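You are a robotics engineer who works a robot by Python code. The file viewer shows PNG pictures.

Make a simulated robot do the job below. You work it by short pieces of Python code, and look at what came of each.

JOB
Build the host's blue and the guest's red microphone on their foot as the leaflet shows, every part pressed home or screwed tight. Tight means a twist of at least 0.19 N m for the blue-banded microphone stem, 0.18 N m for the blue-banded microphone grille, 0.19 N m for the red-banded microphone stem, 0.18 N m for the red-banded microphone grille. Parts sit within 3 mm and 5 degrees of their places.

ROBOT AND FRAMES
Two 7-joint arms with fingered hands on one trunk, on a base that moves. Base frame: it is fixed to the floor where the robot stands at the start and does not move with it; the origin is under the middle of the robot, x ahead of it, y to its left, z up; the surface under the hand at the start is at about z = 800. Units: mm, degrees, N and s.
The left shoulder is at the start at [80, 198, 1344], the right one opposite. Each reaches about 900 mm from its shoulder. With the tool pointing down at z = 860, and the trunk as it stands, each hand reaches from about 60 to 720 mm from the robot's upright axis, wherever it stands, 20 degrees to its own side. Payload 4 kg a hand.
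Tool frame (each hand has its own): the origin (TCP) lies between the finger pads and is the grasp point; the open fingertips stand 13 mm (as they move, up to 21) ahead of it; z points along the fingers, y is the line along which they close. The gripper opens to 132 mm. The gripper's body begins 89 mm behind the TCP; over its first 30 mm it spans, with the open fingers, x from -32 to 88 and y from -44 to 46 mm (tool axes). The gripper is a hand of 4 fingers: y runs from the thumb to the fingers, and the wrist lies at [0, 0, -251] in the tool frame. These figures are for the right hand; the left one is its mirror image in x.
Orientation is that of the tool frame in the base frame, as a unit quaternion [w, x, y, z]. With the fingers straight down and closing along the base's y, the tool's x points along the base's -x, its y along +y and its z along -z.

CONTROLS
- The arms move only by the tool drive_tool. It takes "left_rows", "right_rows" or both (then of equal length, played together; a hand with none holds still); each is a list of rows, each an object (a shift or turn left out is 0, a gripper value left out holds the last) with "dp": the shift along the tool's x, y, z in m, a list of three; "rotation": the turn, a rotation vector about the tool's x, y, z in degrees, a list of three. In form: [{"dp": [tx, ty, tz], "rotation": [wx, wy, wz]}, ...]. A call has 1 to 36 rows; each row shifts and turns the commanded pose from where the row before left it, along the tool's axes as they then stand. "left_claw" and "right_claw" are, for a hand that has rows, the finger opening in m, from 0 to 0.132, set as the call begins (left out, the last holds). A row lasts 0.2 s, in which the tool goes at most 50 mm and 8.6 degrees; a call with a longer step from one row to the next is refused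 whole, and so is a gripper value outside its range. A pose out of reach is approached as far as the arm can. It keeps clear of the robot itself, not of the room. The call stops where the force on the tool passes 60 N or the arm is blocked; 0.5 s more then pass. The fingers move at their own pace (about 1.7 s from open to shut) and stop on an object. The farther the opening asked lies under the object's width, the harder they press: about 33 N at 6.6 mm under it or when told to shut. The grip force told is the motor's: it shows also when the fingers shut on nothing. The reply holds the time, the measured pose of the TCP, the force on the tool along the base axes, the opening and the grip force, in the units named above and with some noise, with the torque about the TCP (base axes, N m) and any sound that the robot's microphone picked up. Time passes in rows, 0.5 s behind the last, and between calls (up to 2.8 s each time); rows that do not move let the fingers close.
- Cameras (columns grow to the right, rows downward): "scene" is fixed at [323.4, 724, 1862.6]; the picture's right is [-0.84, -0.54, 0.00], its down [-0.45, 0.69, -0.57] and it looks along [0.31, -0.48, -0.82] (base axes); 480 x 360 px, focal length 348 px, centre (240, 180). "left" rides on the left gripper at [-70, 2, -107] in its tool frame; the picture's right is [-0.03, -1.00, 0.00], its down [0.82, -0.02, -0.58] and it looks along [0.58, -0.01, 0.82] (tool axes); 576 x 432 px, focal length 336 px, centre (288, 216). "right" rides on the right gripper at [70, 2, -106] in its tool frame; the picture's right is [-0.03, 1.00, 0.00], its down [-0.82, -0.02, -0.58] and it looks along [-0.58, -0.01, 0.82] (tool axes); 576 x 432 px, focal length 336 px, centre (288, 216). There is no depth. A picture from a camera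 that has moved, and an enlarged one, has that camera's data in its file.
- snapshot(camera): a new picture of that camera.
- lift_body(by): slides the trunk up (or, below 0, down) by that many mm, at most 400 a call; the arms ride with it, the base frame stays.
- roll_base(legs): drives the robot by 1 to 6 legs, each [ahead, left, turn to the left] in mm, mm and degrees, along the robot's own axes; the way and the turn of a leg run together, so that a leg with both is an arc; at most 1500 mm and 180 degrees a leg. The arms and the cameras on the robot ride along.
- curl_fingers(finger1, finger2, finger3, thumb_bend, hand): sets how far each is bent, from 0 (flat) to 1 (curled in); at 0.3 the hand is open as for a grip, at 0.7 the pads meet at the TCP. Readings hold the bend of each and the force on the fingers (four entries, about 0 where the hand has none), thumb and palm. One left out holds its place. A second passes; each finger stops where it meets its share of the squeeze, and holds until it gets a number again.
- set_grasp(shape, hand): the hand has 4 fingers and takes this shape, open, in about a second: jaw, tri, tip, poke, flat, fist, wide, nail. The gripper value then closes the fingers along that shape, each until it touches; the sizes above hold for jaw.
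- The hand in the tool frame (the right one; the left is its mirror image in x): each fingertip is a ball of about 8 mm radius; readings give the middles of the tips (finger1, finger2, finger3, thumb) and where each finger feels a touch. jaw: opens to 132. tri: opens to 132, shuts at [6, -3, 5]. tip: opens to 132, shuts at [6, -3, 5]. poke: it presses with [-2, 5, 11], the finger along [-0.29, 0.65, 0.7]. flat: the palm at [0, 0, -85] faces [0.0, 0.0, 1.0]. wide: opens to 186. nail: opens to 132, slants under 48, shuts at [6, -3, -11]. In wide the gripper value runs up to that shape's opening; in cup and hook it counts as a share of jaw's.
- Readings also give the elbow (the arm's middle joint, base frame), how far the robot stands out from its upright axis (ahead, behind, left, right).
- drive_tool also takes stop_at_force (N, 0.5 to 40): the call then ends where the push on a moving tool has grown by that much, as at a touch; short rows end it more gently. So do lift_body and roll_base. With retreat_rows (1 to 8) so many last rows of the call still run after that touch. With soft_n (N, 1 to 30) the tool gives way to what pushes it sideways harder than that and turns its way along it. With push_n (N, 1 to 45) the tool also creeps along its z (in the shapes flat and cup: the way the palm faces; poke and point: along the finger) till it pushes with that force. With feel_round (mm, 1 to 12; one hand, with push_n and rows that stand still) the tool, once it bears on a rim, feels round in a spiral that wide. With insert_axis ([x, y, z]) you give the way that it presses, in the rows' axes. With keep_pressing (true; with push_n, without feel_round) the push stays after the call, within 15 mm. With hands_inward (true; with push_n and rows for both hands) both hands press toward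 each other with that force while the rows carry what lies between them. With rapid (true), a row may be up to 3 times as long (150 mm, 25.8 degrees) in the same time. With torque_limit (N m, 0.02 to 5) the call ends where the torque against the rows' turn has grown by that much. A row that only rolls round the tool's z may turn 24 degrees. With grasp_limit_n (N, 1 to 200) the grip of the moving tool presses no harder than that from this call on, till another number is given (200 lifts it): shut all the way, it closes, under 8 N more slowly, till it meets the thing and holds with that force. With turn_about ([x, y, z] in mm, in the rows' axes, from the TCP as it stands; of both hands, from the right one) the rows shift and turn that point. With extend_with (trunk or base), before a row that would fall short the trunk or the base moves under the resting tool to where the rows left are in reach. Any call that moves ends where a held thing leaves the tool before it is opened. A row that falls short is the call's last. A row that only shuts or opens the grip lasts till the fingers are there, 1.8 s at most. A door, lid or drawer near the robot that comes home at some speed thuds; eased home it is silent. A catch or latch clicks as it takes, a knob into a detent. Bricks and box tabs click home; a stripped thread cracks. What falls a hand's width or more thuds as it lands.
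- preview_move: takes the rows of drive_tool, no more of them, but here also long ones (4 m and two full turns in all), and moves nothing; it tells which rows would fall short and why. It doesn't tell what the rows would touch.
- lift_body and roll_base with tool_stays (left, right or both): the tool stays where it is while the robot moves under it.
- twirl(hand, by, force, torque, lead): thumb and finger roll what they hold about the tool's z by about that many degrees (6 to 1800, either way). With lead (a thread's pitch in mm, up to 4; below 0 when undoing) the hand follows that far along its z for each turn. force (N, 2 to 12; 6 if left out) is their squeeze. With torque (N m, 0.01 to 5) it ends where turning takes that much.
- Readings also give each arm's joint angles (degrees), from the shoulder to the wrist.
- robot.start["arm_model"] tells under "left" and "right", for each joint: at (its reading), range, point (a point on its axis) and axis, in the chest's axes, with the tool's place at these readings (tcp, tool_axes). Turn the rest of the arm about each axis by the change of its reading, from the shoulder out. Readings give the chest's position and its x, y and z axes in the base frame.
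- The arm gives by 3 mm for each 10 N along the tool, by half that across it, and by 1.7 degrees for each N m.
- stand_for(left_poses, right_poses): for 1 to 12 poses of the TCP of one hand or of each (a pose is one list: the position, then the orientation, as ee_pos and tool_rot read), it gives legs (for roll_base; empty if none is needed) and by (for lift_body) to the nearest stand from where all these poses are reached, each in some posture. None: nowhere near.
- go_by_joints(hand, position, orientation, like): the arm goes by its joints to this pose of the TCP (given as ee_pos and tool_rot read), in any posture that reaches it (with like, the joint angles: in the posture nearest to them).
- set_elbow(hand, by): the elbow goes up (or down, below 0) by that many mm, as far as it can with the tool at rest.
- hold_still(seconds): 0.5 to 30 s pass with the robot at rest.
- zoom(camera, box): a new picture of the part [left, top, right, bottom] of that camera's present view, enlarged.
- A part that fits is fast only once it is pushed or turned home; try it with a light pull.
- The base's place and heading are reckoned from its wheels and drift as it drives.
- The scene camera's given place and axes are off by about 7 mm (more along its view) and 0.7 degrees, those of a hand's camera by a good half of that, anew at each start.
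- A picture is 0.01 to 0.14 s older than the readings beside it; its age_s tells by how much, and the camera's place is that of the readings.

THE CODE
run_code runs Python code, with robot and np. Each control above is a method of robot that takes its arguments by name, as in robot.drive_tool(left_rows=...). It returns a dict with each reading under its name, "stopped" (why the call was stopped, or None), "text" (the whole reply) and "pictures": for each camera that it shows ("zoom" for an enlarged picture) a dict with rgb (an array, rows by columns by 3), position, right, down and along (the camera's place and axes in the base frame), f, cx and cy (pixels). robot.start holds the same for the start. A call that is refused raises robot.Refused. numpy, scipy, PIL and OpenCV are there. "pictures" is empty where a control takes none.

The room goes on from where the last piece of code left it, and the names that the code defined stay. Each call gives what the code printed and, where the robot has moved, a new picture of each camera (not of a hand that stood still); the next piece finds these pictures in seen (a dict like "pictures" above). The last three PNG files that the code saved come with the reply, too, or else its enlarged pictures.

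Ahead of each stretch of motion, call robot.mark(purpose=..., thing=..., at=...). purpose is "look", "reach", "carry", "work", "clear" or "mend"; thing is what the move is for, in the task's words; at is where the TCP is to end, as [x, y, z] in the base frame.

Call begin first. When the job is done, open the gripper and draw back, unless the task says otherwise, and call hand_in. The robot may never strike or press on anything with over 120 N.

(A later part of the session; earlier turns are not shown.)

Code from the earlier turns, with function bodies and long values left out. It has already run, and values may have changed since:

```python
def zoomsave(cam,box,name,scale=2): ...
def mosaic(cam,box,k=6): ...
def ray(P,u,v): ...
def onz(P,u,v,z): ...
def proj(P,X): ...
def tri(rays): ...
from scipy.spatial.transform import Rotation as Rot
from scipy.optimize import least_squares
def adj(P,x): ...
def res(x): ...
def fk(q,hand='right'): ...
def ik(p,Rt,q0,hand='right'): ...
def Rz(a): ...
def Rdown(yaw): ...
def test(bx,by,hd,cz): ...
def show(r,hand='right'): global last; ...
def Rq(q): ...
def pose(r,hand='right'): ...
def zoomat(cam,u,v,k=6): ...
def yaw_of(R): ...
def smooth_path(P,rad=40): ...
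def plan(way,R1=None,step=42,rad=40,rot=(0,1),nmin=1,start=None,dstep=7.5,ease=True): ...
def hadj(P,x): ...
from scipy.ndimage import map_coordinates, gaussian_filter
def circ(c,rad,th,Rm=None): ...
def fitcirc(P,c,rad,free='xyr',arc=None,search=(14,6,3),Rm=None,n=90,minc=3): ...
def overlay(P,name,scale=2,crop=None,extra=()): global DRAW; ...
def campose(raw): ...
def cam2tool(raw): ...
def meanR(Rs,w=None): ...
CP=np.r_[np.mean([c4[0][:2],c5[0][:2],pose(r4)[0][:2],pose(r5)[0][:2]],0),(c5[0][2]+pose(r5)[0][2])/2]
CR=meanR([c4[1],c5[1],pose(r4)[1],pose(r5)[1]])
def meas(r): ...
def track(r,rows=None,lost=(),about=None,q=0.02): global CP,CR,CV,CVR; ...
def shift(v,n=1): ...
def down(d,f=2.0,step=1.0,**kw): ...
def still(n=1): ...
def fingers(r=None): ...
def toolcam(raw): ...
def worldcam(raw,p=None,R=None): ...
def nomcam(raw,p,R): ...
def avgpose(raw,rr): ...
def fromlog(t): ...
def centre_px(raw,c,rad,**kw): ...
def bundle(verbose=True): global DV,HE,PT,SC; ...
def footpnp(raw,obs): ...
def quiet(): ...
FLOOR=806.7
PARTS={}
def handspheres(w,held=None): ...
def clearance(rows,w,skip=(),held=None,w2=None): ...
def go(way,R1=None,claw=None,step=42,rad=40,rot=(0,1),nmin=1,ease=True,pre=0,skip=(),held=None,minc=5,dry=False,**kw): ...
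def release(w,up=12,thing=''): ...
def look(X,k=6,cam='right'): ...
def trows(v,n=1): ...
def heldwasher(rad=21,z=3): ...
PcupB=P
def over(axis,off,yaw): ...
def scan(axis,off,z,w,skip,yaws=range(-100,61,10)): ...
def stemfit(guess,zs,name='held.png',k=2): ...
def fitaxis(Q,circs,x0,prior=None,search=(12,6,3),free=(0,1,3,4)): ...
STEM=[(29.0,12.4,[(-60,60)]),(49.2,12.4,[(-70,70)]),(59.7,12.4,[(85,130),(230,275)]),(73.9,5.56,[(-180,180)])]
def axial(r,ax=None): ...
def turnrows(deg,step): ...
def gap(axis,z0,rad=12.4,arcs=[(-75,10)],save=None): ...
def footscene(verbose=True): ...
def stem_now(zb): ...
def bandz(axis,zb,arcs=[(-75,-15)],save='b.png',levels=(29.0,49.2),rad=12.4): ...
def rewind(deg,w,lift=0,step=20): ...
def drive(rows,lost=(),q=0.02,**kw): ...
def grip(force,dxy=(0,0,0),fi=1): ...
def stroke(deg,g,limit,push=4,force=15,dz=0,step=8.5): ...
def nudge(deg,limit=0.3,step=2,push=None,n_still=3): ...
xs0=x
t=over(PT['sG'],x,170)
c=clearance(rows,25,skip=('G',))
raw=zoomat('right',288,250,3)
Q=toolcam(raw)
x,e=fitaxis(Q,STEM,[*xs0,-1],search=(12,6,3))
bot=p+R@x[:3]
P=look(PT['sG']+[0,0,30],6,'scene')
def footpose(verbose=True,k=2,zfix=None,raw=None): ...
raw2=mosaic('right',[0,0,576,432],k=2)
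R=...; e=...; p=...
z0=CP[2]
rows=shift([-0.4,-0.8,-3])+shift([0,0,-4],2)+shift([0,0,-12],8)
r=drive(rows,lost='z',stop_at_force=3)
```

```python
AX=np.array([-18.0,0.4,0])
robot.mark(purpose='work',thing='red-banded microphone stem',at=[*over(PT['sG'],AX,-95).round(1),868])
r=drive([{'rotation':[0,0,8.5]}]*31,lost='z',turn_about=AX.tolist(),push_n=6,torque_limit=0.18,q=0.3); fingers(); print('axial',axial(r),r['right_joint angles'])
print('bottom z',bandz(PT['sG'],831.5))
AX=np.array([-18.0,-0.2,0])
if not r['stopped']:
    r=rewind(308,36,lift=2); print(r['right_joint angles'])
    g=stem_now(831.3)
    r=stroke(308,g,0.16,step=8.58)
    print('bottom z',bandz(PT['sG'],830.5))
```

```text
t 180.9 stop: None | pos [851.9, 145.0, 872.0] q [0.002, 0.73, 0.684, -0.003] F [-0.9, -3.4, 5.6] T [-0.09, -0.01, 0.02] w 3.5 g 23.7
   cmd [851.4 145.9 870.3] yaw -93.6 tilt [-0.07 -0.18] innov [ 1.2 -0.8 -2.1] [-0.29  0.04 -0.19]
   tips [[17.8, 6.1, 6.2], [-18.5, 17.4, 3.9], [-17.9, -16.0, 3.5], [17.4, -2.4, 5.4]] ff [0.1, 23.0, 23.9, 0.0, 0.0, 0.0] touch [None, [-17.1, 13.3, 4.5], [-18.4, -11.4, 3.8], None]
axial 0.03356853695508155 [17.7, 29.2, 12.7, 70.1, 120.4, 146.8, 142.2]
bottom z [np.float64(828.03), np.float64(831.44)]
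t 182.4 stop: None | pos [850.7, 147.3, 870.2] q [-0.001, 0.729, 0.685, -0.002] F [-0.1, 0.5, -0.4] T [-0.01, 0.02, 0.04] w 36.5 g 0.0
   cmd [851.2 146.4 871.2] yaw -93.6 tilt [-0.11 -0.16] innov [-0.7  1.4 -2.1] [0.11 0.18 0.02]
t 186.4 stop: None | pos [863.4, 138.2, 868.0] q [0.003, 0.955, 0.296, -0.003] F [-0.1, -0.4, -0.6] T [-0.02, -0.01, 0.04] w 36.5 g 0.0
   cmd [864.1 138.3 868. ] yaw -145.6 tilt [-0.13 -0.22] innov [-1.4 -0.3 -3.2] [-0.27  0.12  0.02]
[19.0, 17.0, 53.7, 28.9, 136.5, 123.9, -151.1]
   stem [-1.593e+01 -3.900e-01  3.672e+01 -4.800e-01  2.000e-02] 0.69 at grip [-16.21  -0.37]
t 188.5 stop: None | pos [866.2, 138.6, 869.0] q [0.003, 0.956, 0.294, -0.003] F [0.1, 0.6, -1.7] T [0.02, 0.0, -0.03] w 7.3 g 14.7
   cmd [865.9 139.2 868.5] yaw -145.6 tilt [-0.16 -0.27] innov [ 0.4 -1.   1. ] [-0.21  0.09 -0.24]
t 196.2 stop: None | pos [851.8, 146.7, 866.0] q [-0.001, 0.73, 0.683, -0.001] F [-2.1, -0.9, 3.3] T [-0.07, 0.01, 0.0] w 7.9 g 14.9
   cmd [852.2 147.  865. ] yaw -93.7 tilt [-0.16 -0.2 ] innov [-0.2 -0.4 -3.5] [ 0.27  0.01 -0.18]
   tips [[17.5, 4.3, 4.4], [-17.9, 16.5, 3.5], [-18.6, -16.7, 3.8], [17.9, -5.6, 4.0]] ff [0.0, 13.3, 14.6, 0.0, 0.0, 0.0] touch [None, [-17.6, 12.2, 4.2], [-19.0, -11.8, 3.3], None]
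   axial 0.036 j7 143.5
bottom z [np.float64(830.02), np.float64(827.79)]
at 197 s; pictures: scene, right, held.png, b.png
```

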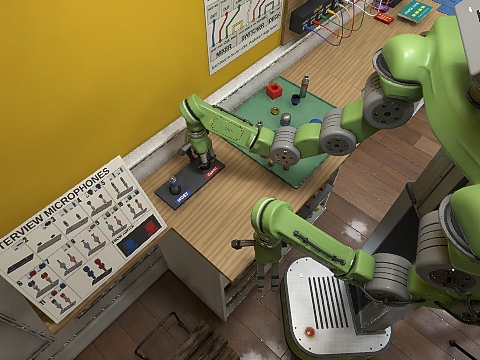

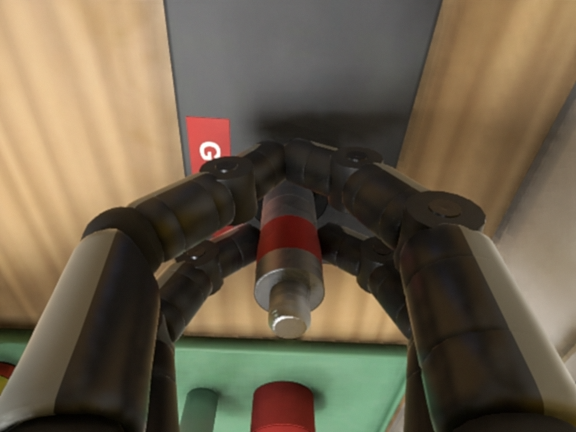

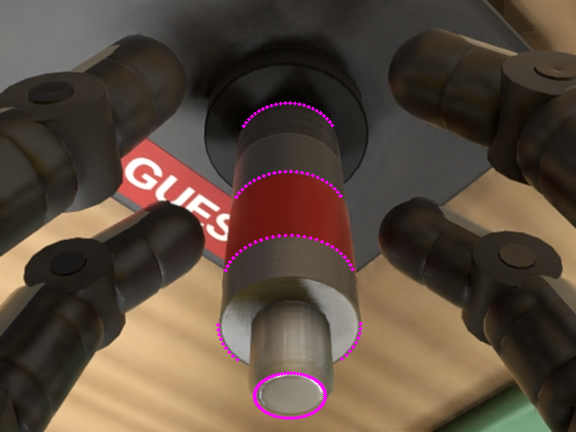

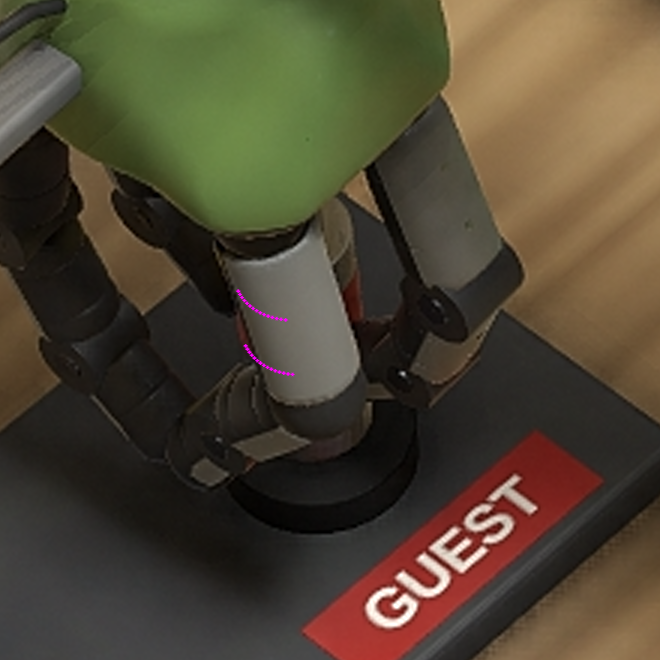

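```python
zb=830.3
for i in range(2):
    r=rewind(308,36,lift=4)
    g=stem_now(zb)
    assert abs(g[0]+18.3)<4 and abs(g[1])<4
    r=stroke(308,g,0.15,step=8.58); zb-=1.28
    if r['stopped']: break
print('bottom z',gap(PT['sG'],zb,arcs=[(-25,35)],save='b.png'))
```

```text
t 199.5 stop: None | pos [851.4, 146.4, 867.2] q [-0.001, 0.73, 0.684, 0.001] F [0.2, 0.3, 0.5] T [0.03, -0.01, 0.01] w 34.4 g 0.0
   cmd [851.9 146.8 868.1] yaw -93.7 tilt [-0.12 -0.12] innov [-0.8 -0.6 -1.8] [ 0.37 -0.16 -0.06]
t 203.5 stop: None | pos [865.8, 138.5, 869.2] q [0.001, 0.956, 0.293, 0.001] F [-0.5, 0.6, 1.8] T [-0.02, -0.02, 0.02] w 36.0 g 0.0
   cmd [865.7 138.7 868.7] yaw -145.7 tilt [-0.06 -0.11] innov [ 0.2 -0.3  1.1] [ 0.05 -0.26 -0.24]
   stem [-18.93  -0.09  38.37  -0.54  -0.08] 0.55 at grip [-19.26  -0.14]
t 205.4 stop: None | pos [865.6, 138.7, 867.5] q [0.001, 0.956, 0.292, 0.001] F [-0.7, -0.2, -1.5] T [0.0, -0.02, 0.02] w 3.4 g 15.4
   cmd [865.2 138.2 868.2] yaw -145.8 tilt [-0.01 -0.1 ] innov [ 0.6  0.7 -1.2] [ 0.04 -0.2  -0.29]
t 213.0 stop: None | pos [852.0, 147.0, 866.4] q [0.001, 0.731, 0.683, -0.003] F [-0.6, 1.7, 3.5] T [-0.06, -0.02, 0.0] w 3.2 g 14.8
   cmd [851.8 146.5 865.4] yaw -93.8 tilt [-0.05 -0.15] innov [ 0.5  0.5 -2.9] [-0.22  0.16 -0.09]
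   tips [[17.9, 6.6, 5.2], [-18.3, 16.4, 4.1], [-18.6, -17.1, 5.2], [16.7, -3.8, 6.0]] ff [0.0, 14.7, 15.2, 0.1, 0.1, 0.0] touch [None, [-19.0, 12.4, 4.7], [-17.8, -12.1, 5.3], None]
   axial 0.013 j7 143.1
t 214.0 stop: None | pos [852.3, 147.0, 867.5] q [0.001, 0.731, 0.683, 0.0] F [-0.1, 0.3, -0.3] T [-0.01, 0.0, 0.0] w 35.0 g 0.0
   cmd [852.  146.7 868.4] yaw -93.8 tilt [-0.02 -0.14] innov [ 0.5  0.5 -1.9] [ 0.07 -0.13 -0.07]
t 218.0 stop: None | pos [865.2, 137.8, 868.2] q [0.003, 0.956, 0.295, -0.002] F [1.1, 0.0, -0.4] T [0.02, 0.02, 0.02] w 35.5 g 0.0
   cmd [865.4 138.2 868.3] yaw -145.8 tilt [-0.04 -0.2 ] innov [-0.4 -0.9 -0.2] [-0.26  0.1   0.14]
   stem [-1.699e+01 -8.000e-02  3.929e+01 -9.300e-01  1.000e-02] 0.53 at grip [-17.56  -0.08]
t 221.0 stop: None | pos [867.1, 138.7, 866.8] q [0.002, 0.956, 0.293, -0.002] F [-0.4, 0.5, -1.5] T [0.03, -0.05, -0.01] w 5.4 g 14.9
   cmd [866.5 138.6 867.8] yaw -145.8 tilt [-0.07 -0.22] innov [ 1.   0.2 -1.5] [-0.09  0.11 -0.11]
t 228.7 stop: None | pos [853.6, 146.3, 865.0] q [-0.001, 0.734, 0.679, -0.003] F [-1.9, 0.1, 3.4] T [-0.05, 0.03, -0.02] w 5.2 g 15.2
   cmd [853.4 146.4 864. ] yaw -94.0 tilt [-0.13 -0.2 ] innov [ 1.  -0.3 -3.8] [ 0.06  0.26 -0.63]
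   tips [[17.9, 6.8, 4.4], [-18.1, 16.8, 4.2], [-18.0, -18.8, 4.9], [17.2, -3.7, 4.0]] ff [0.0, 13.8, 15.4, 0.0, 0.0, 0.0] touch [None, [-18.2, 12.3, 4.9], [-19.0, -12.6, 4.9], None]
   axial 0.014 j7 144.0
bottom z 828.0940745334775
at 229 s; pictures: scene, held.png, b.png
```

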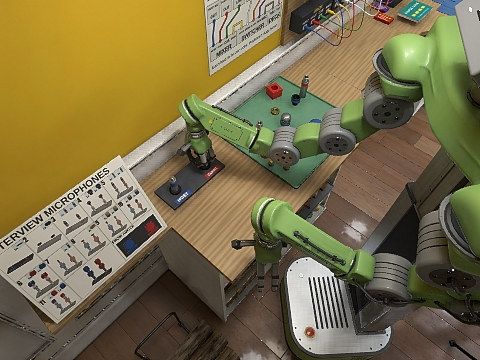

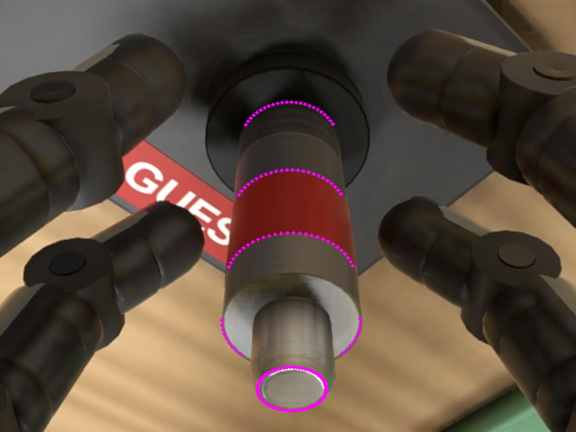

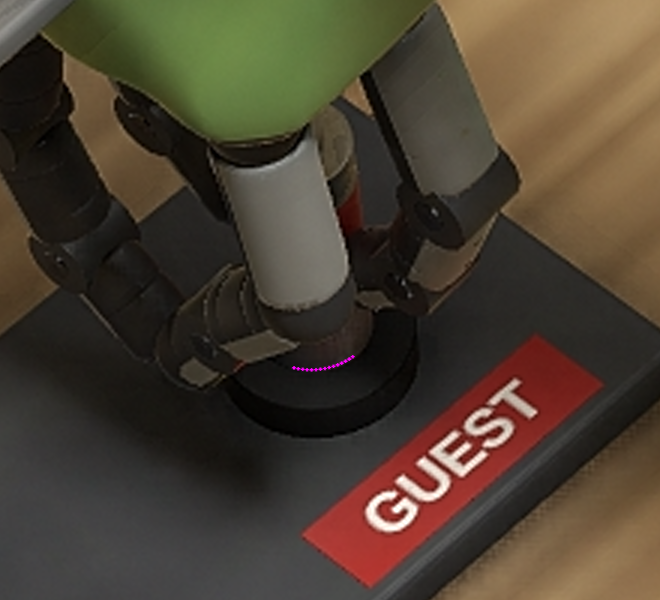

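```python
r=rewind(316,36,lift=4)
g=stem_now(828)
assert abs(g[0]+18.3)<4 and abs(g[1])<4
r=stroke(204,g,0.14,step=8.5,force=20)
if not r['stopped']:
    r=drive([{'rotation':[0,0,5.5]}]*24,lost='z',turn_about=AX.tolist(),push_n=4,torque_limit=0.14,q=0.3); print('axial',axial(r),r['right_joint angles'])
quiet()
```

```text
t 229.6 stop: None | pos [851.0, 147.0, 867.3] q [-0.001, 0.733, 0.68, -0.003] F [-0.4, 0.4, 0.1] T [-0.02, -0.01, 0.01] w 35.6 g 0.1
   cmd [852.5 146.6 867.6] yaw -94.0 tilt [-0.17 -0.19] innov [-2.4  0.6 -0.7] [ 0.05  0.2  -0.32]
t 233.6 stop: None | pos [863.8, 140.5, 867.4] q [0.002, 0.934, 0.357, -0.002] F [-0.5, 0.0, -0.6] T [-0.01, -0.02, 0.01] w 36.4 g 0.1
   cmd [864.2 140.5 867.5] yaw -138.1 tilt [-0.16 -0.21] innov [-0.8 -0.1 -0.2] [-0.11 -0.04 -0.12]
   stem [-17.94  -0.35  39.51  -0.91  -0.27] 0.6 at grip [-18.5   -0.52]
t 240.2 stop: None | pos [863.8, 139.7, 866.4] q [0.001, 0.935, 0.355, 0.0] F [-0.2, 0.1, -1.6] T [0.01, -0.06, -0.06] w 6.8 g 19.9
   cmd [863.9 140.3 867.1] yaw -138.2 tilt [-0.12 -0.19] innov [-0.1 -0.9 -1.1] [ 0.11 -0.21 -0.34]
t 245.6 stop: None | pos [832.8, 122.7, 863.8] q [0.001, -0.154, 0.988, -0.002] F [-2.3, 0.0, 5.0] T [0.01, -0.08, 0.03] w 7.3 g 20.2
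   cmd [833.1 122.9 862.3] yaw 17.8 tilt [-0.06 -0.19] innov [ 0.  -0.4 -4.9] [-0.02 -0.27 -0.13]
   tips [[17.8, 4.2, 5.0], [-18.6, 17.2, 4.2], [-17.6, -16.9, 3.9], [18.4, -5.0, 3.8]] ff [0.0, 19.1, 18.8, 0.0, 0.0, 0.1] touch [None, [-17.9, 12.7, 3.9], [-18.6, -12.0, 4.2], None]
   axial 0.018 j7 30.4
t 250.2 stop: stopped in row 20 (right hand): the torque grew by the amount asked; the commanded pose is now the measured one | pos [849.6, 146.4, 863.8] q [0.003, 0.66, 0.751, -0.004] F [-1.2, -0.3, 1.2] T [-0.04, 0.0, 0.02] w 7.3 g 20.1
   cmd [849.6 146.4 863.8] yaw -82.6 tilt [-0.04 -0.57] innov [-8.3  1.8  1.6] [-0.34  0.2  31.56]
axial 0.04208499050644941 [17.4, 29.1, 10.9, 71.7, 121.2, 145.7, 132.1]
at 250 s; pictures: scene, right, held.png, q.png
```

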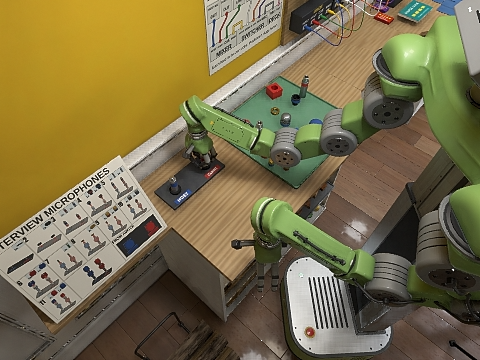

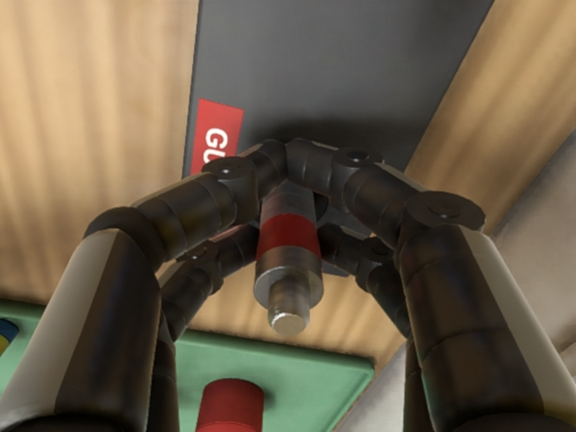

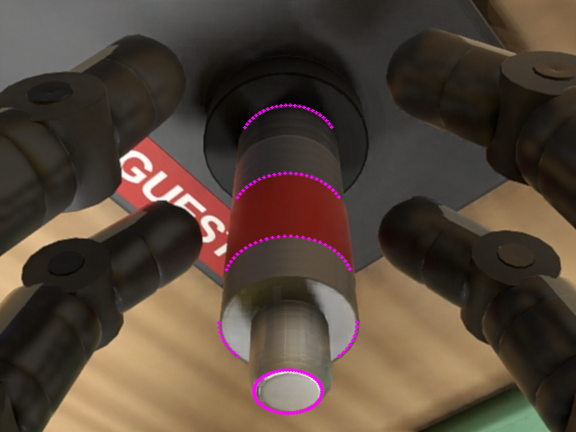

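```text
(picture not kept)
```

```python
r=nudge(7,0.28,step=1.75); fingers()
footscene(); print('bottom z',gap(PT['sG'],826.6,arcs=[(-15,35)],save='b.png'))
```

```text
t 255.3 stop: None | pos [851.6, 146.5, 862.4] q [0.002, 0.703, 0.711, -0.002] F [0.1, -4.4, 0.2] T [0.0, 0.01, 0.24] w 7.3 g 19.9
   cmd [851.7 146.8 863.1] yaw -89.5 tilt [-0.02 -0.44] innov [-0.3  0.6 -1.4] [ 0.25 -0.04  0.28]
   AXIAL 0.238
   tips [[17.8, 4.2, 5.0], [-18.6, 17.2, 4.2], [-17.6, -16.9, 3.9], [18.4, -5.0, 3.8]] ff [0.0, 19.4, 20.7, 0.0, 0.0, 0.0] touch [None, [-19.0, 11.4, 4.2], [-18.0, -13.5, 3.7], None]
   foot shift [0.02 0.08 0.01] n 112 res 0.74 H [873.9 277.7 838.2] G [850.7 129.2 838.3]
bottom z 828.692076360008
at 256 s; pictures: scene, right, b.png
```

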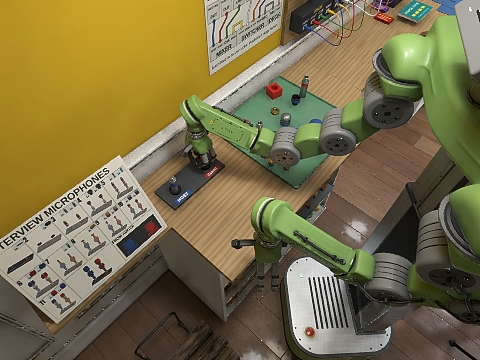

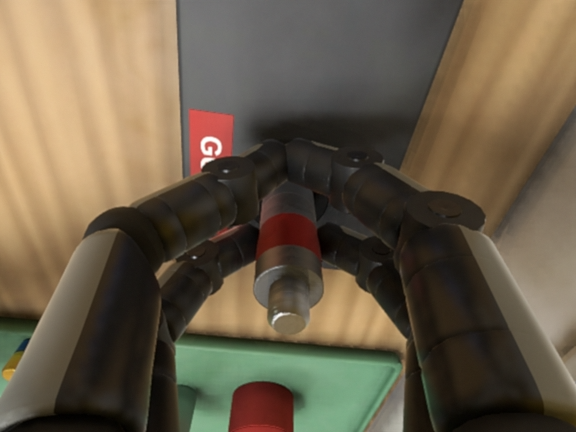

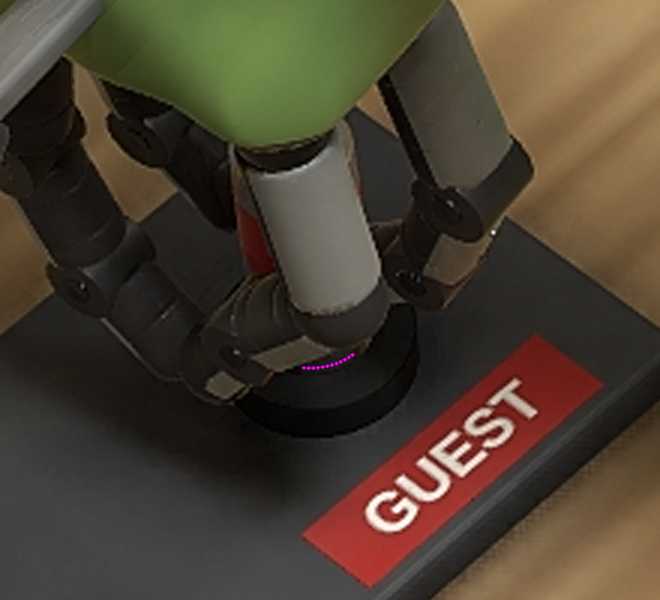

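```python
r=nudge(1.4,0.12,step=0.7); quiet()
```

```text
t 259.1 stop: None | pos [850.8, 145.0, 862.3] q [0.002, 0.714, 0.7, -0.004] F [-2.1, -4.3, 0.8] T [-0.05, 0.05, 0.19] w 7.3 g 19.6
   cmd [851.8 146.4 862.7] yaw -91.0 tilt [-0.07 -0.46] innov [-1.  -1.2 -1. ] [-0.04  0.14 -0.25]
   AXIAL 0.225
at 259 s; pictures: scene, q.png
```

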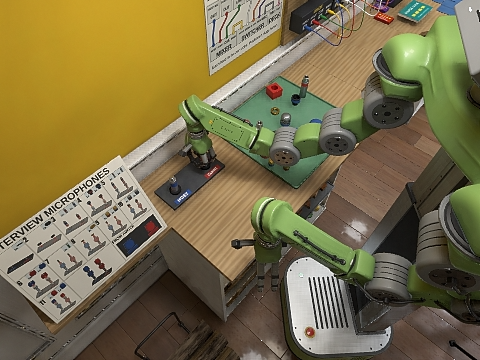

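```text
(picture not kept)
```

```python
r=nudge(3,0.12,step=1.5,n_still=4); fingers(); quiet()
```

```text
t 262.5 stop: None | pos [852.3, 144.7, 862.8] q [0.002, 0.731, 0.682, -0.003] F [-1.6, -6.6, 1.3] T [-0.02, 0.03, 0.15] w 7.4 g 19.7
   cmd [852.7 146.2 862.6] yaw -94.0 tilt [-0.08 -0.44] innov [-0.2 -0.7 -0.3] [0.06 0.02 0.01]
   AXIAL 0.169
   tips [[17.8, 4.2, 5.0], [-18.6, 17.2, 4.2], [-17.8, -17.0, 4.0], [18.4, -5.0, 3.8]] ff [0.1, 16.4, 20.9, 0.0, 0.0, 0.1] touch [None, [-18.3, 12.3, 4.1], [-16.5, -13.1, 3.8], None]
at 263 s; pictures: scene, q.png
```

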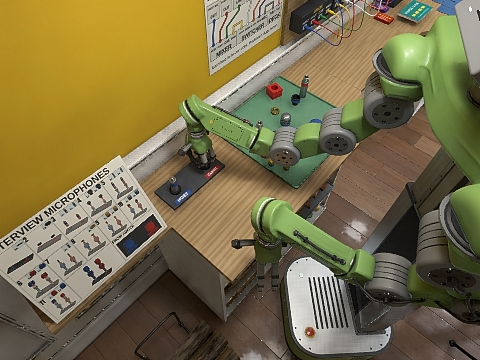

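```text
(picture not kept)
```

```python
print(last['text'])
footscene()
raw=zoomat('right',288,250,3); Q=toolcam(raw)
x,e=fitaxis(Q,STEM,[-18,-0.3,CP[2]-826.5,0,0,-1],search=(16,8,3)); print('stem bottom in tool',x.round(2),e); overlay(Q,'a.png',1.5)
```

```text
t: 262.5
left_ee_pos: [451.5, 380.3, 947.1]
left_tool_rot: [-0.002, -0.305, 0.952, 0.0]
left_ft_force: [-0.2, 0.0, 0.6]
left_mean force: [-0.03, 0.09, -0.12]
left_wrist_torque: [0.03, 0.01, 0.03]
left_width: 132.0
left_grasp_force: 0.1
left_shape: jaw
left_bend: [0.3, 0.3, 0.3, 0.3]
left_finger forces: [0.0, 0.1, 0.1, 0.1, 0.1, 0.1]
left_fingertips: [[-17.5, 74.2, 5.2], [18.0, 74.3, 5.4], [18.2, -73.7, 4.5], [-17.2, -74.4, 4.9]]
left_joint angles: [-23.2, -42.1, 93.8, 66.1, 106.8, 162.8, -140.0]
left_elbow: [169.7, 321.3, 1088.2]
right_ee_pos: [852.3, 144.7, 862.8]
right_tool_rot: [0.002, 0.731, 0.682, -0.003]
right_ft_force: [-1.6, -6.6, 1.3]
right_mean force: [-2.91, -6.65, 1.42]
right_wrist_torque: [-0.02, 0.03, 0.15]
right_width: 7.4
right_grasp_force: 19.7
right_shape: tri
right_bend: [0.72, 0.65, 0.65, 0.71]
right_finger forces: [0.1, 16.4, 20.9, 0.0, 0.0, 0.1]
right_fingertips: [[17.8, 4.2, 5.0], [-18.6, 17.2, 4.2], [-17.8, -17.0, 4.0], [18.4, -5.0, 3.8]]
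right_touch: [-, [-18.3, 12.3, 4.1], [-16.5, -13.1, 3.8], -]
right_joint angles: [17.7, 30.6, 9.0, 71.7, 121.7, 145.1, 143.8]
right_elbow: [566.6, 55.4, 1038.1]
right joints allow a turn about the tool's z of: [30.0, -330.0]
trunk travel left (down, up): [-699.0, 141.0]
robot x, y, heading: [184.0, 96.8, 35.7]
stands out: [644.0, 275.0, 314.0, 416.0]
chest position: [181.1, 103.4, 1288.2]
chest axes: [[0.8139, 0.581, -0.0011], [-0.581, 0.8139, 0.0012], [0.0016, -0.0003, 1.0]]
   foot shift [0.02 0.07 0.01] n 112 res 0.73 H [873.9 277.7 838.2] G [850.7 129.2 838.3]
stem bottom in tool [-16.98  -0.45  36.12  -0.09  -0.08] 0.35019400116991606
at 265 s; pictures: a.png
```

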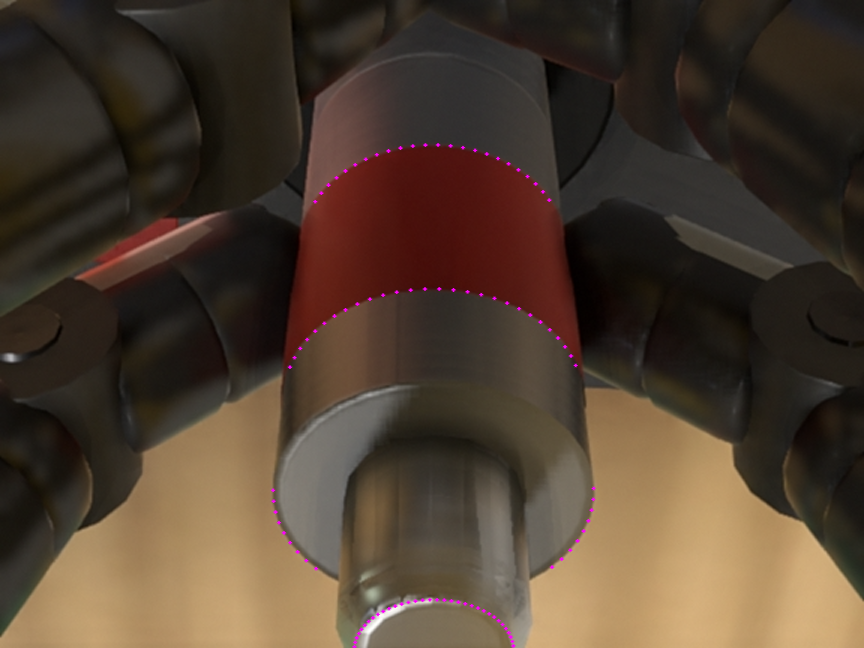

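```python
def axial(r,ax=None):
    ax=AX if ax is None else ax
    p,R=pose(r); F=np.array(r.get('right_mean force',r['right_ft_force'])); Tq=np.array(r['right_wrist_torque'])
    return Tq[2]-np.cross(R@ax/1000,F)[2]
r=drive(shift([-0.3,-0.9,0])+still(3),right_claw=0.0,grasp_limit_n=32); print(axial(r),r.get('right_mean force')); fingers()
r=nudge(2.5,0.14,step=1.25); print(r.get('right_mean force')); fingers(); quiet()
```

```text
t 268.0 stop: None | pos [852.4, 144.5, 862.3] q [0.002, 0.732, 0.682, -0.003] F [-2.0, -5.3, 0.7] T [-0.04, 0.03, 0.14] w 8.1 g 32.2
   cmd [852.5 145.3 862.5] yaw -94.0 tilt [-0.08 -0.43] innov [ 0.3  0.  -0.5] [ 0.04  0.01 -0.07]
0.16346228768153806 [-1.78, -5.76, 1.64]
   tips [[17.8, 3.6, 3.5], [-18.3, 15.8, 4.0], [-17.8, -17.0, 4.0], [17.4, -4.4, 4.0]] ff [0.1, 26.0, 30.4, 0.1, 0.1, 0.1] touch [None, [-17.6, 11.9, 3.9], [-18.0, -13.3, 3.3], None]
t 270.0 stop: None | pos [852.8, 144.2, 862.3] q [0.002, 0.743, 0.669, -0.005] F [-1.7, -5.3, -0.1] T [-0.04, 0.02, 0.29] w 8.1 g 32.1
   cmd [853.2 145.2 862.5] yaw -96.4 tilt [-0.13 -0.46] innov [-0.2 -0.2 -0.2] [-0.12  0.19  0.5 ]
   AXIAL 0.302
[-1.26, -5.25, 0.51]
   tips [[17.8, 3.6, 3.5], [-18.3, 15.8, 4.0], [-17.8, -17.0, 4.0], [17.4, -4.4, 4.0]] ff [0.1, 26.2, 30.7, 0.0, 0.0, 0.0] touch [None, [-18.4, 12.2, 3.8], [-16.1, -13.4, 4.0], None]
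at 270 s; pictures: scene, q.png
```

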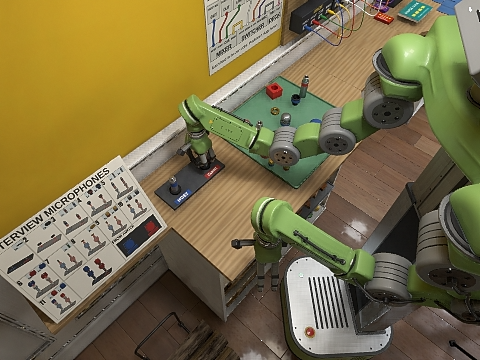

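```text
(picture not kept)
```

```python
PARTS['G']=[*PT['sG'][:2],13,901]
scan(PARTS['cupB'],(0,0),841,42,('cupB',),range(-130,-39,10))
robot.mark(purpose='clear',thing='red-banded microphone stem',at=[853,145,935])
r=drive(still(2),right_claw=0.043)
t=PARTS['cupB']
robot.mark(purpose='reach',thing='blue-banded cup',at=[t[0],t[1],841])
r=go([(CP[0],CP[1],945),(t[0],t[1],945),(t[0],t[1],885)],Rdown(-95),rad=40,rot=(.2,.8),skip=('G','cupB'))
raw=zoomat('right',288,170,3); Q=toolcam(raw)
a,e=fitcirc(Q,[0,0,CP[2]-845.7],21,free='xyr',arc=[(80,280)],search=(20,8,3)); print('rim',a.round(2),e)
b,e=fitcirc(Q,a[:3],15.5,free='r',search=(10,5,3)); print('bore',b.round(2),e)
c,e=fitcirc(Q,a[:3]+[0,0,16],b[3],free='z',arc=(130,230),search=(25,8,3)); print('bore floor',(c[2]-a[2]).round(2),e)
overlay(Q,'a.png',1.5)
print('red stem bottom',bandz(PT['sG'],826.5,arcs=[(-70,70)]),'blue',bandz(PT['sH'],826.5,arcs=[(-70,70)],save=None))
```

```text
[(-130, 7, 'bodyR'), (-120, 14, 'bodyR'), (-110, 16, 'cubeR'), (-100, 18, 'cubeR'), (-90, 22, 'cubeR'), (-80, 18, 'cubeR'), (-70, 14, 'bodyR'), (-60, 6, 'bodyR'), (-50, -1, 'bodyR'), (-40, -9, 'bodyR')]
t 272.7 stop: None | pos [852.5, 144.3, 862.3] q [0.001, 0.739, 0.674, -0.006] F [-0.2, 0.2, -0.7] T [0.03, 0.0, 0.0] w 44.2 g 0.0
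   cmd [853.  145.  862.4] yaw -95.3 tilt [-0.43 -0.55] innov [-0.7 -0.9 -0.2] [-0.08  0.31  1.1 ]
   clearance [('bodyB', 20.3, 9), ('bodyR', 30.4, 16), ('cubeR', 45.3, 17), ('foamR', 63.1, 8)]
t 276.8 stop: None | pos [713.6, -363.7, 883.2] q [0.003, 0.748, 0.664, 0.001] F [-0.3, 0.1, 0.4] T [0.01, 0.01, 0.03] w 44.2 g 0.1
   cmd [ 713.7 -363.7  883.7] yaw -96.8 tilt [ 0.31 -0.18] innov [-13.4   4.1  -1.8] [-0.18 -0.32 -1.81]
rim [-0.93  0.85 38.04 20.44] 0.3618846689820174
bore [-0.93  0.85 38.04 15.29] 1.4860232375341815
bore floor 15.47 1.1538195677940217
red stem bottom [np.float64(826.84), np.float64(826.69)] blue [np.float64(826.92), np.float64(826.78)]
at 277 s; pictures: scene, right, a.png, b.png
```

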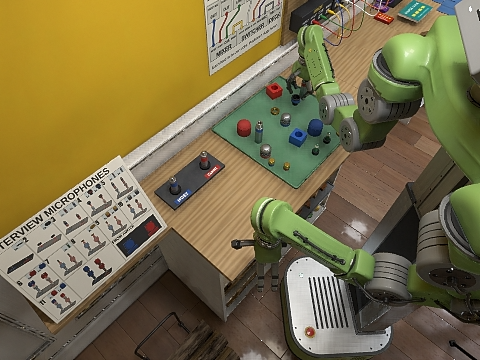

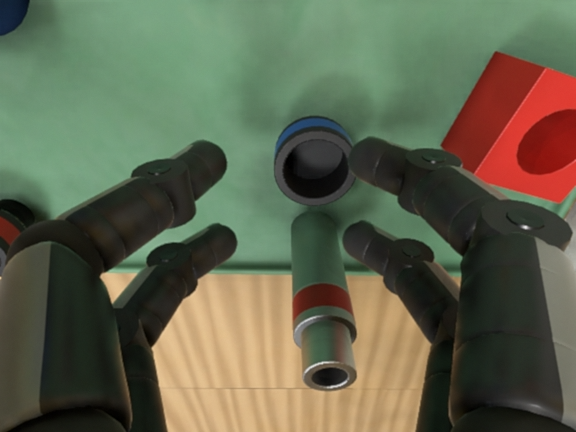

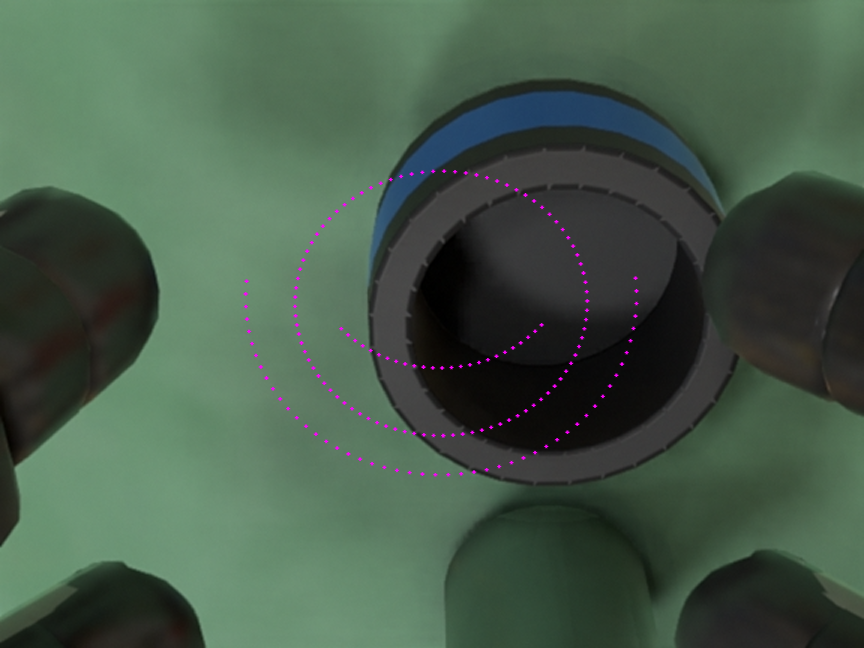

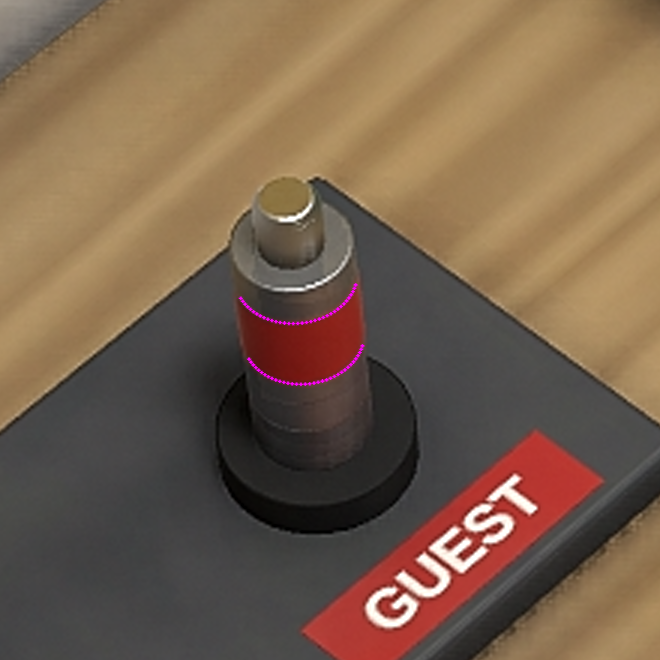

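```python
PC=np.diag([.6,.6,.6,*(np.radians([.15,.15,.15])**2)])
def skew(v): return np.array([[0,-v[2],v[1]],[v[2],0,-v[0]],[-v[1],v[0],0]])
def track(r,rows=None,lost=(),about=None,q=0.02):
    global CP,CR,PC
    p0=CP.copy(); ang=0
    for row in rows or []:
        rv=np.radians(row.get('rotation',[0,0,0])); ang+=np.degrees(np.linalg.norm(rv))
        Rn=CR@Rot.from_rotvec(rv).as_matrix()
        a=np.zeros(3) if about is None else np.array(about,float)
        CP=CP+CR@(a+np.array(row.get('dp',[0,0,0]))*1000)-Rn@a; CR=Rn
    dp=CP-p0; A=np.eye(6); A[:3,3:]=-skew(dp); PC=A@PC@A.T+np.diag([.01]*3+[np.radians(.01)**2]*3)
    p,R,n=meas(r); F=np.array(r.get('right_mean force',r['right_ft_force'])); Tq=np.array(r['right_wrist_torque'])
    if np.linalg.norm(F)>2.5: p=p-F*[.15,.15,.3]
    if np.linalg.norm(Tq)>0.1: R=Rot.from_rotvec(-np.radians(1.7*Tq)).as_matrix()@R
    inn=np.r_[p-CP,Rot.from_matrix(R@CR.T).as_rotvec()]
    def reset(i,v): PC[i,:]=0;PC[:,i]=0;PC[i,i]=v
    for k in lost:
        if k=='r':
            for i in(3,4,5): reset(i,10)
        else: reset('xyz'.index(k),1e4)
    for k in range(3):
        if abs(inn[k])>4*np.sqrt(PC[k,k]+1): reset(k,1e4)
    if np.degrees(np.linalg.norm(inn[3:]))>2.5:
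        for i in(3,4,5): reset(i,10)
    fresh=np.linalg.norm(dp)>15 or ang>15 or len(lost)>0
    N=np.diag([1.,1,1.3,*(np.radians([.2,.2,.35])**2)])*(1 if fresh else 6)
    K=PC@np.linalg.inv(PC+N); d=K@inn; PC=(np.eye(6)-K)@PC
    CP=CP+d[:3]; CR=Rot.from_rotvec(d[3:]).as_matrix()@CR
    print('   cmd',CP.round(1),'yaw',round(yaw_of(CR),1),'tilt',np.degrees(CR[:2,2]).round(2),'innov',inn[:3].round(1),np.degrees(inn[3:]).round(2))
CR=Rot.from_rotvec(np.radians([0,0,0.2])).as_matrix()@CR
def onplane(Q,u,v,z): return onz(Q,u,v,z)
c0=onz(Q,557/1.5,315/1.5,CP[2]-845.7); DRAW=[]
a,e=fitcirc(Q,c0,20.5,free='xyr',arc=[(-180,180)],search=(10,6,3)); print('rim',a.round(2),e)
b,e=fitcirc(Q,a[:3],15.5,free='r',search=(10,5,3)); print('bore',b.round(2),e)
c,e=fitcirc(Q,a[:3]+[0,0,20],15.2,free='z',arc=(130,230),search=(20,8,3)); print('bore floor',(c[2]-a[2]).round(2),e)
overlay(Q,'a.png',1.5)
Pc=PcupB
for nm,rr,z,arc,fr in(('top',20.5,845.7,(100,260),'xyr'),):
    aa,e=fitcirc(Pc,[727,-368,z],rr,free=fr,arc=arc,search=(12,6,3)); print(nm,aa.round(2),e)
for nm,rr,z,fr in(('band top',aa[3],840,'z'),('band low',aa[3],830,'z'),('wide low',aa[3],826,'z'),('foot',12,FLOOR,'r')):
    bb,e=fitcirc(Pc,[aa[0],aa[1],z],rr,free=fr,arc=(-50,50),search=(12,6,3)); print(nm,bb.round(2),e)
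overlay(Pc,'b.png',1.5)
```

```text
rim [-2.05 13.13 38.04 20.64] 0.8943550089959889
bore [-2.05 13.13 38.04 15.27] 1.876339345904349
bore floor 17.76 0.5160959091972281
top [ 724.61 -366.93  845.7    19.68] 0.028777209109850627
band top [ 724.61 -366.93  840.8    19.68] 0.014247016880318066
band low [ 724.61 -366.93  830.81   19.68] 0.24961832912601767
wide low [ 724.61 -366.93  826.25   19.68] 0.05311588239289332
foot [ 724.61 -366.93  806.7    11.1 ] 0.22328000564625358
at 277 s; pictures: a.png, b.png
```

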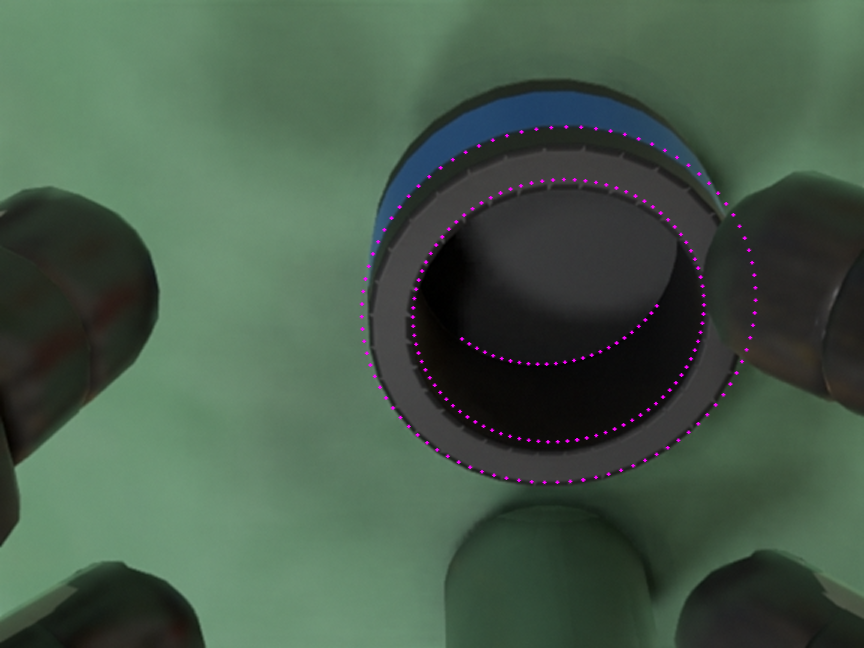

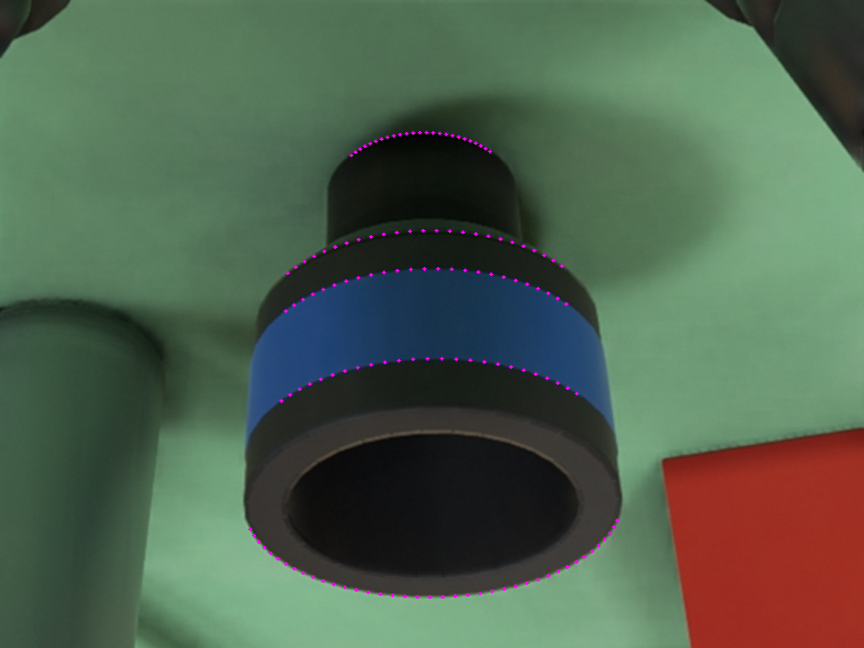

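```python
CUP=[(24.1,19.9,[(-35,35)]),(34.1,19.9,[(-35,35)]),(38.7,19.9,[(85,105),(155,205),(255,275)])]
DRAW=[]
x,e=fitaxis(Q,CUP,[-3,12.8,CP[2]-FLOOR,0,0,-1],free=(0,1),search=(10,5,3)); print(x.round(2),e)
t=CP+CR@[x[0],x[1],0]; print(t)
r=go([(t[0],t[1],866),(t[0],t[1],841)],Rdown(-95),rad=12,step=18,skip=('cupB',))
def partfit(model,guess,k=3,free=(0,1),uv=(288,190),search=(16,8,3),name='held.png',prior=None,scale=1):
    raw=zoomat('right',*uv,k); Q=toolcam(raw)
    x,e=fitaxis(Q,model,[*guess[:3],*(guess[3:5] if len(guess)>3 else (0,0)),-1],free=free,search=search,prior=prior); overlay(Q,name,scale)
    print('   part in tool',x.round(2),round(e,2)); return x
x=partfit(CUP,[0,0,CP[2]-FLOOR],free=(0,1,2),scale=1.5)
```

```text
[-2.91 12.93 77.04  0.    0.  ] 0.2928635836324522
[ 726.17609078 -368.09614174  883.81793104]
   clearance [('cubeR', 19.7, 2), ('bodyR', 26.3, 0), ('ringB', 55.5, 2), ('grilleB', 73.3, 0)]
t 277.8 stop: None | pos [726.4, -367.6, 840.3] q [-0.002, 0.738, 0.675, 0.003] F [0.6, -1.0, 0.2] T [-0.01, -0.01, 0.0] w 44.2 g 0.2
   cmd [ 726.3 -367.8  840.8] yaw -95.0 tilt [0.04 0.15] innov [ 0.2  0.5 -0.7] [ 0.4  -0.1  -0.11]
   part in tool [-0.43  0.05 33.2   0.    0.  ] 0.22
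at 278 s; pictures: scene, right, held.png
```

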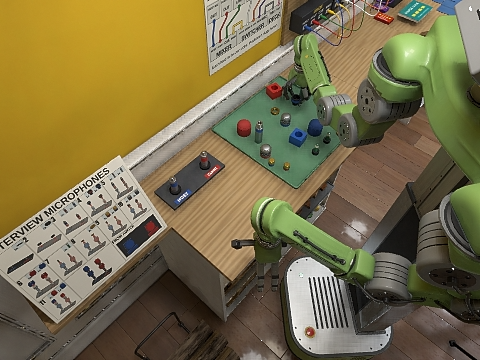

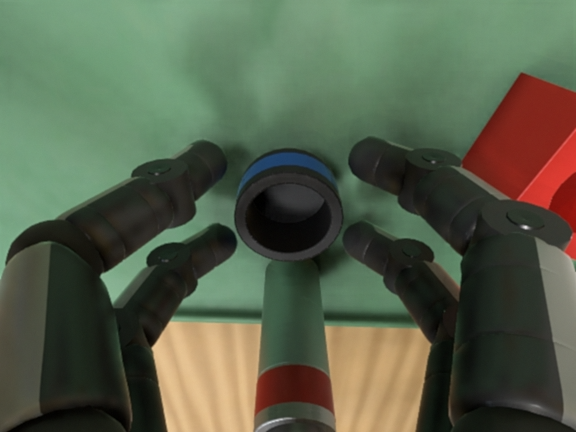

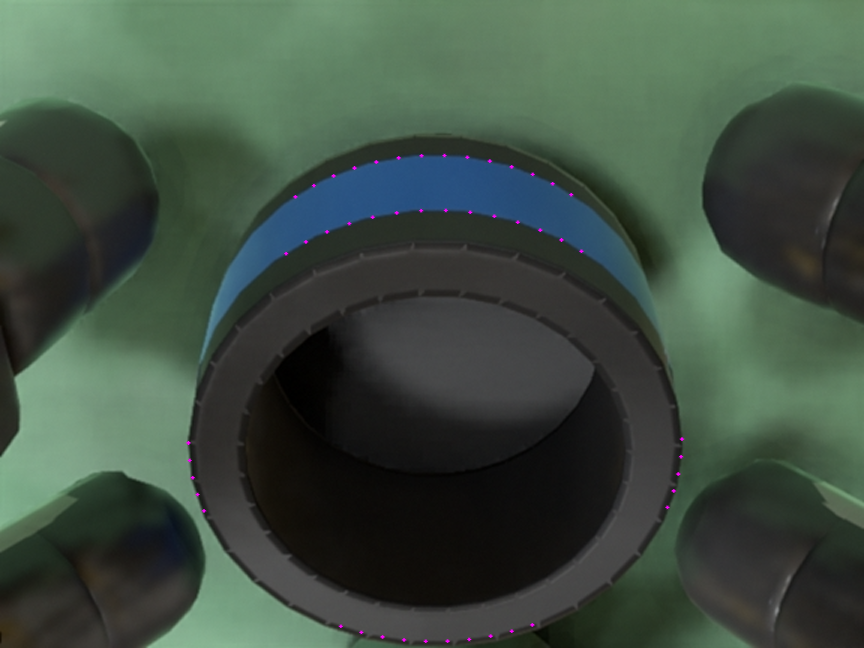

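```python
def grip(force,dxy=(0,0,0),fi=1,n=6):
    r=drive(trows(dxy)+still(n),right_claw=0.0,grasp_limit_n=force)
    if r['right_grasp_force']<force*0.7: r=drive(still(2))
    fingers(); return r
r=grip(26)
x=partfit(CUP,[0,0,33.2],free=(0,1,2))
del PARTS['cupB']
t=over(PT['sH'],x,-9)
robot.mark(purpose='carry',thing='blue-banded cup',at=[*t.round(1),920])
r=go([(CP[0],CP[1],965),(t[0],t[1],965),(t[0],t[1],943)],Rdown(-9),rad=50,rot=(.2,.9),skip=('H',),held=(20,-6,33))
x=partfit(CUP,x,free=(0,1,2,3,4),prior=np.array([9,9,9,1,1.]))
def align(axis,x,model_scene,zb=None,save='b.png',crop=(140,70,360,290)):
    raw2=mosaic('right',[0,0,576,432],k=2); P=look([axis[0],axis[1],CP[2]-x[2]+10],6,'scene'); H_=[];S_=[];dzs=(-2,0,2)
    for dz in dzs:
        p,R=footpose(False,zfix=CP[2]+dz,raw=raw2); b_=p+R@x[:3]; H_.append(b_)
        if model_scene:
            xs,e=fitaxis(P,model_scene,[*b_,0,0,1],search=(5,3,2),free=(0,1)); S_.append(xs[:3])
            if dz!=0: DRAW.pop()
    p,R=footpose(True,raw=raw2); b0=p+R@x[:3]
    print('   hand',np.round(H_,1).tolist(),'free',b0.round(1),'cmd',(CP+CR@x[:3]).round(1))
    if model_scene: print('   scene',np.round(S_,1).tolist())
    print('   axis',np.round(axis[:2],1))
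    overlay(P,save,3,crop=crop); return np.array(H_),np.array(S_),b0
H_,S_,b0=align(PT['sH'],x,[(38.8,19.9,[(-180,180)]),(38.9,15.5,[(-180,180)]),(0,11.5,[(-60,60)])])
```

```text
t 280.6 stop: None | pos [726.4, -367.5, 840.3] q [-0.001, 0.737, 0.675, 0.003] F [0.5, -0.8, -0.3] T [0.0, -0.02, 0.04] w 19.5 g 18.0
   cmd [ 726.3 -367.8  840.8] yaw -95.0 tilt [0.04 0.16] innov [ 0.1  0.3 -0.5] [ 0.17 -0.14 -0.01]
t 281.1 stop: None | pos [726.4, -367.5, 840.3] q [-0.001, 0.737, 0.675, 0.003] F [0.3, -0.1, 0.3] T [0.02, 0.0, 0.01] w 19.5 g 18.3
   cmd [ 726.3 -367.8  840.7] yaw -95.0 tilt [0.05 0.17] innov [ 0.1  0.3 -0.5] [ 0.16 -0.13 -0.01]
   tips [[17.8, 15.6, 4.4], [-18.6, 15.9, 4.5], [-18.1, -14.7, 4.0], [20.3, -13.9, 3.4]] ff [19.1, 16.7, 17.3, 0.1, 14.5, 0.0] touch [[15.5, 13.0, 4.0], [-15.0, 12.8, 4.0], [-15.2, -11.9, 4.2], [16.0, -11.1, 4.7]]
   part in tool [ 0.26  0.46 32.04  0.    0.  ] 0.27
   clearance [('bodyB', 20.5, 10), ('bodyR', 24.4, 0), ('cubeR', 28.3, 0), ('G', 31.0, 16)]
t 286.7 stop: None | pos [870.7, 278.4, 943.8] q [0.002, 0.077, 0.997, 0.001] F [-1.3, -0.3, 0.5] T [0.03, 0.03, 0.01] w 19.4 g 18.4
   cmd [871.5 277.8 943.6] yaw -8.8 tilt [0.07 0.03] innov [-3.4  1.3  0.8] [ 0.1  -0.24  0.17]
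   part in tool [ 0.38  0.58 31.46 -0.41 -0.05] 0.25
   vision tool [872.09 279.32 943.34] rot [-0.15  0.05  0.02] minus cmd [ 0.56  1.5  -0.27] n 123 res 0.28
   hand [[872.2, 279.9, 910.1], [871.7, 279.8, 912.1], [871.4, 279.8, 914.2]] free [871.8 279.9 911.9] cmd [871.3 278.5 912.1]
   scene [[873.4, 278.5, 910.1], [872.2, 279.5, 912.1], [871.0, 280.4, 914.2]]
   axis [873.9 277.6]
at 287 s; pictures: scene, right, held.png, b.png
```

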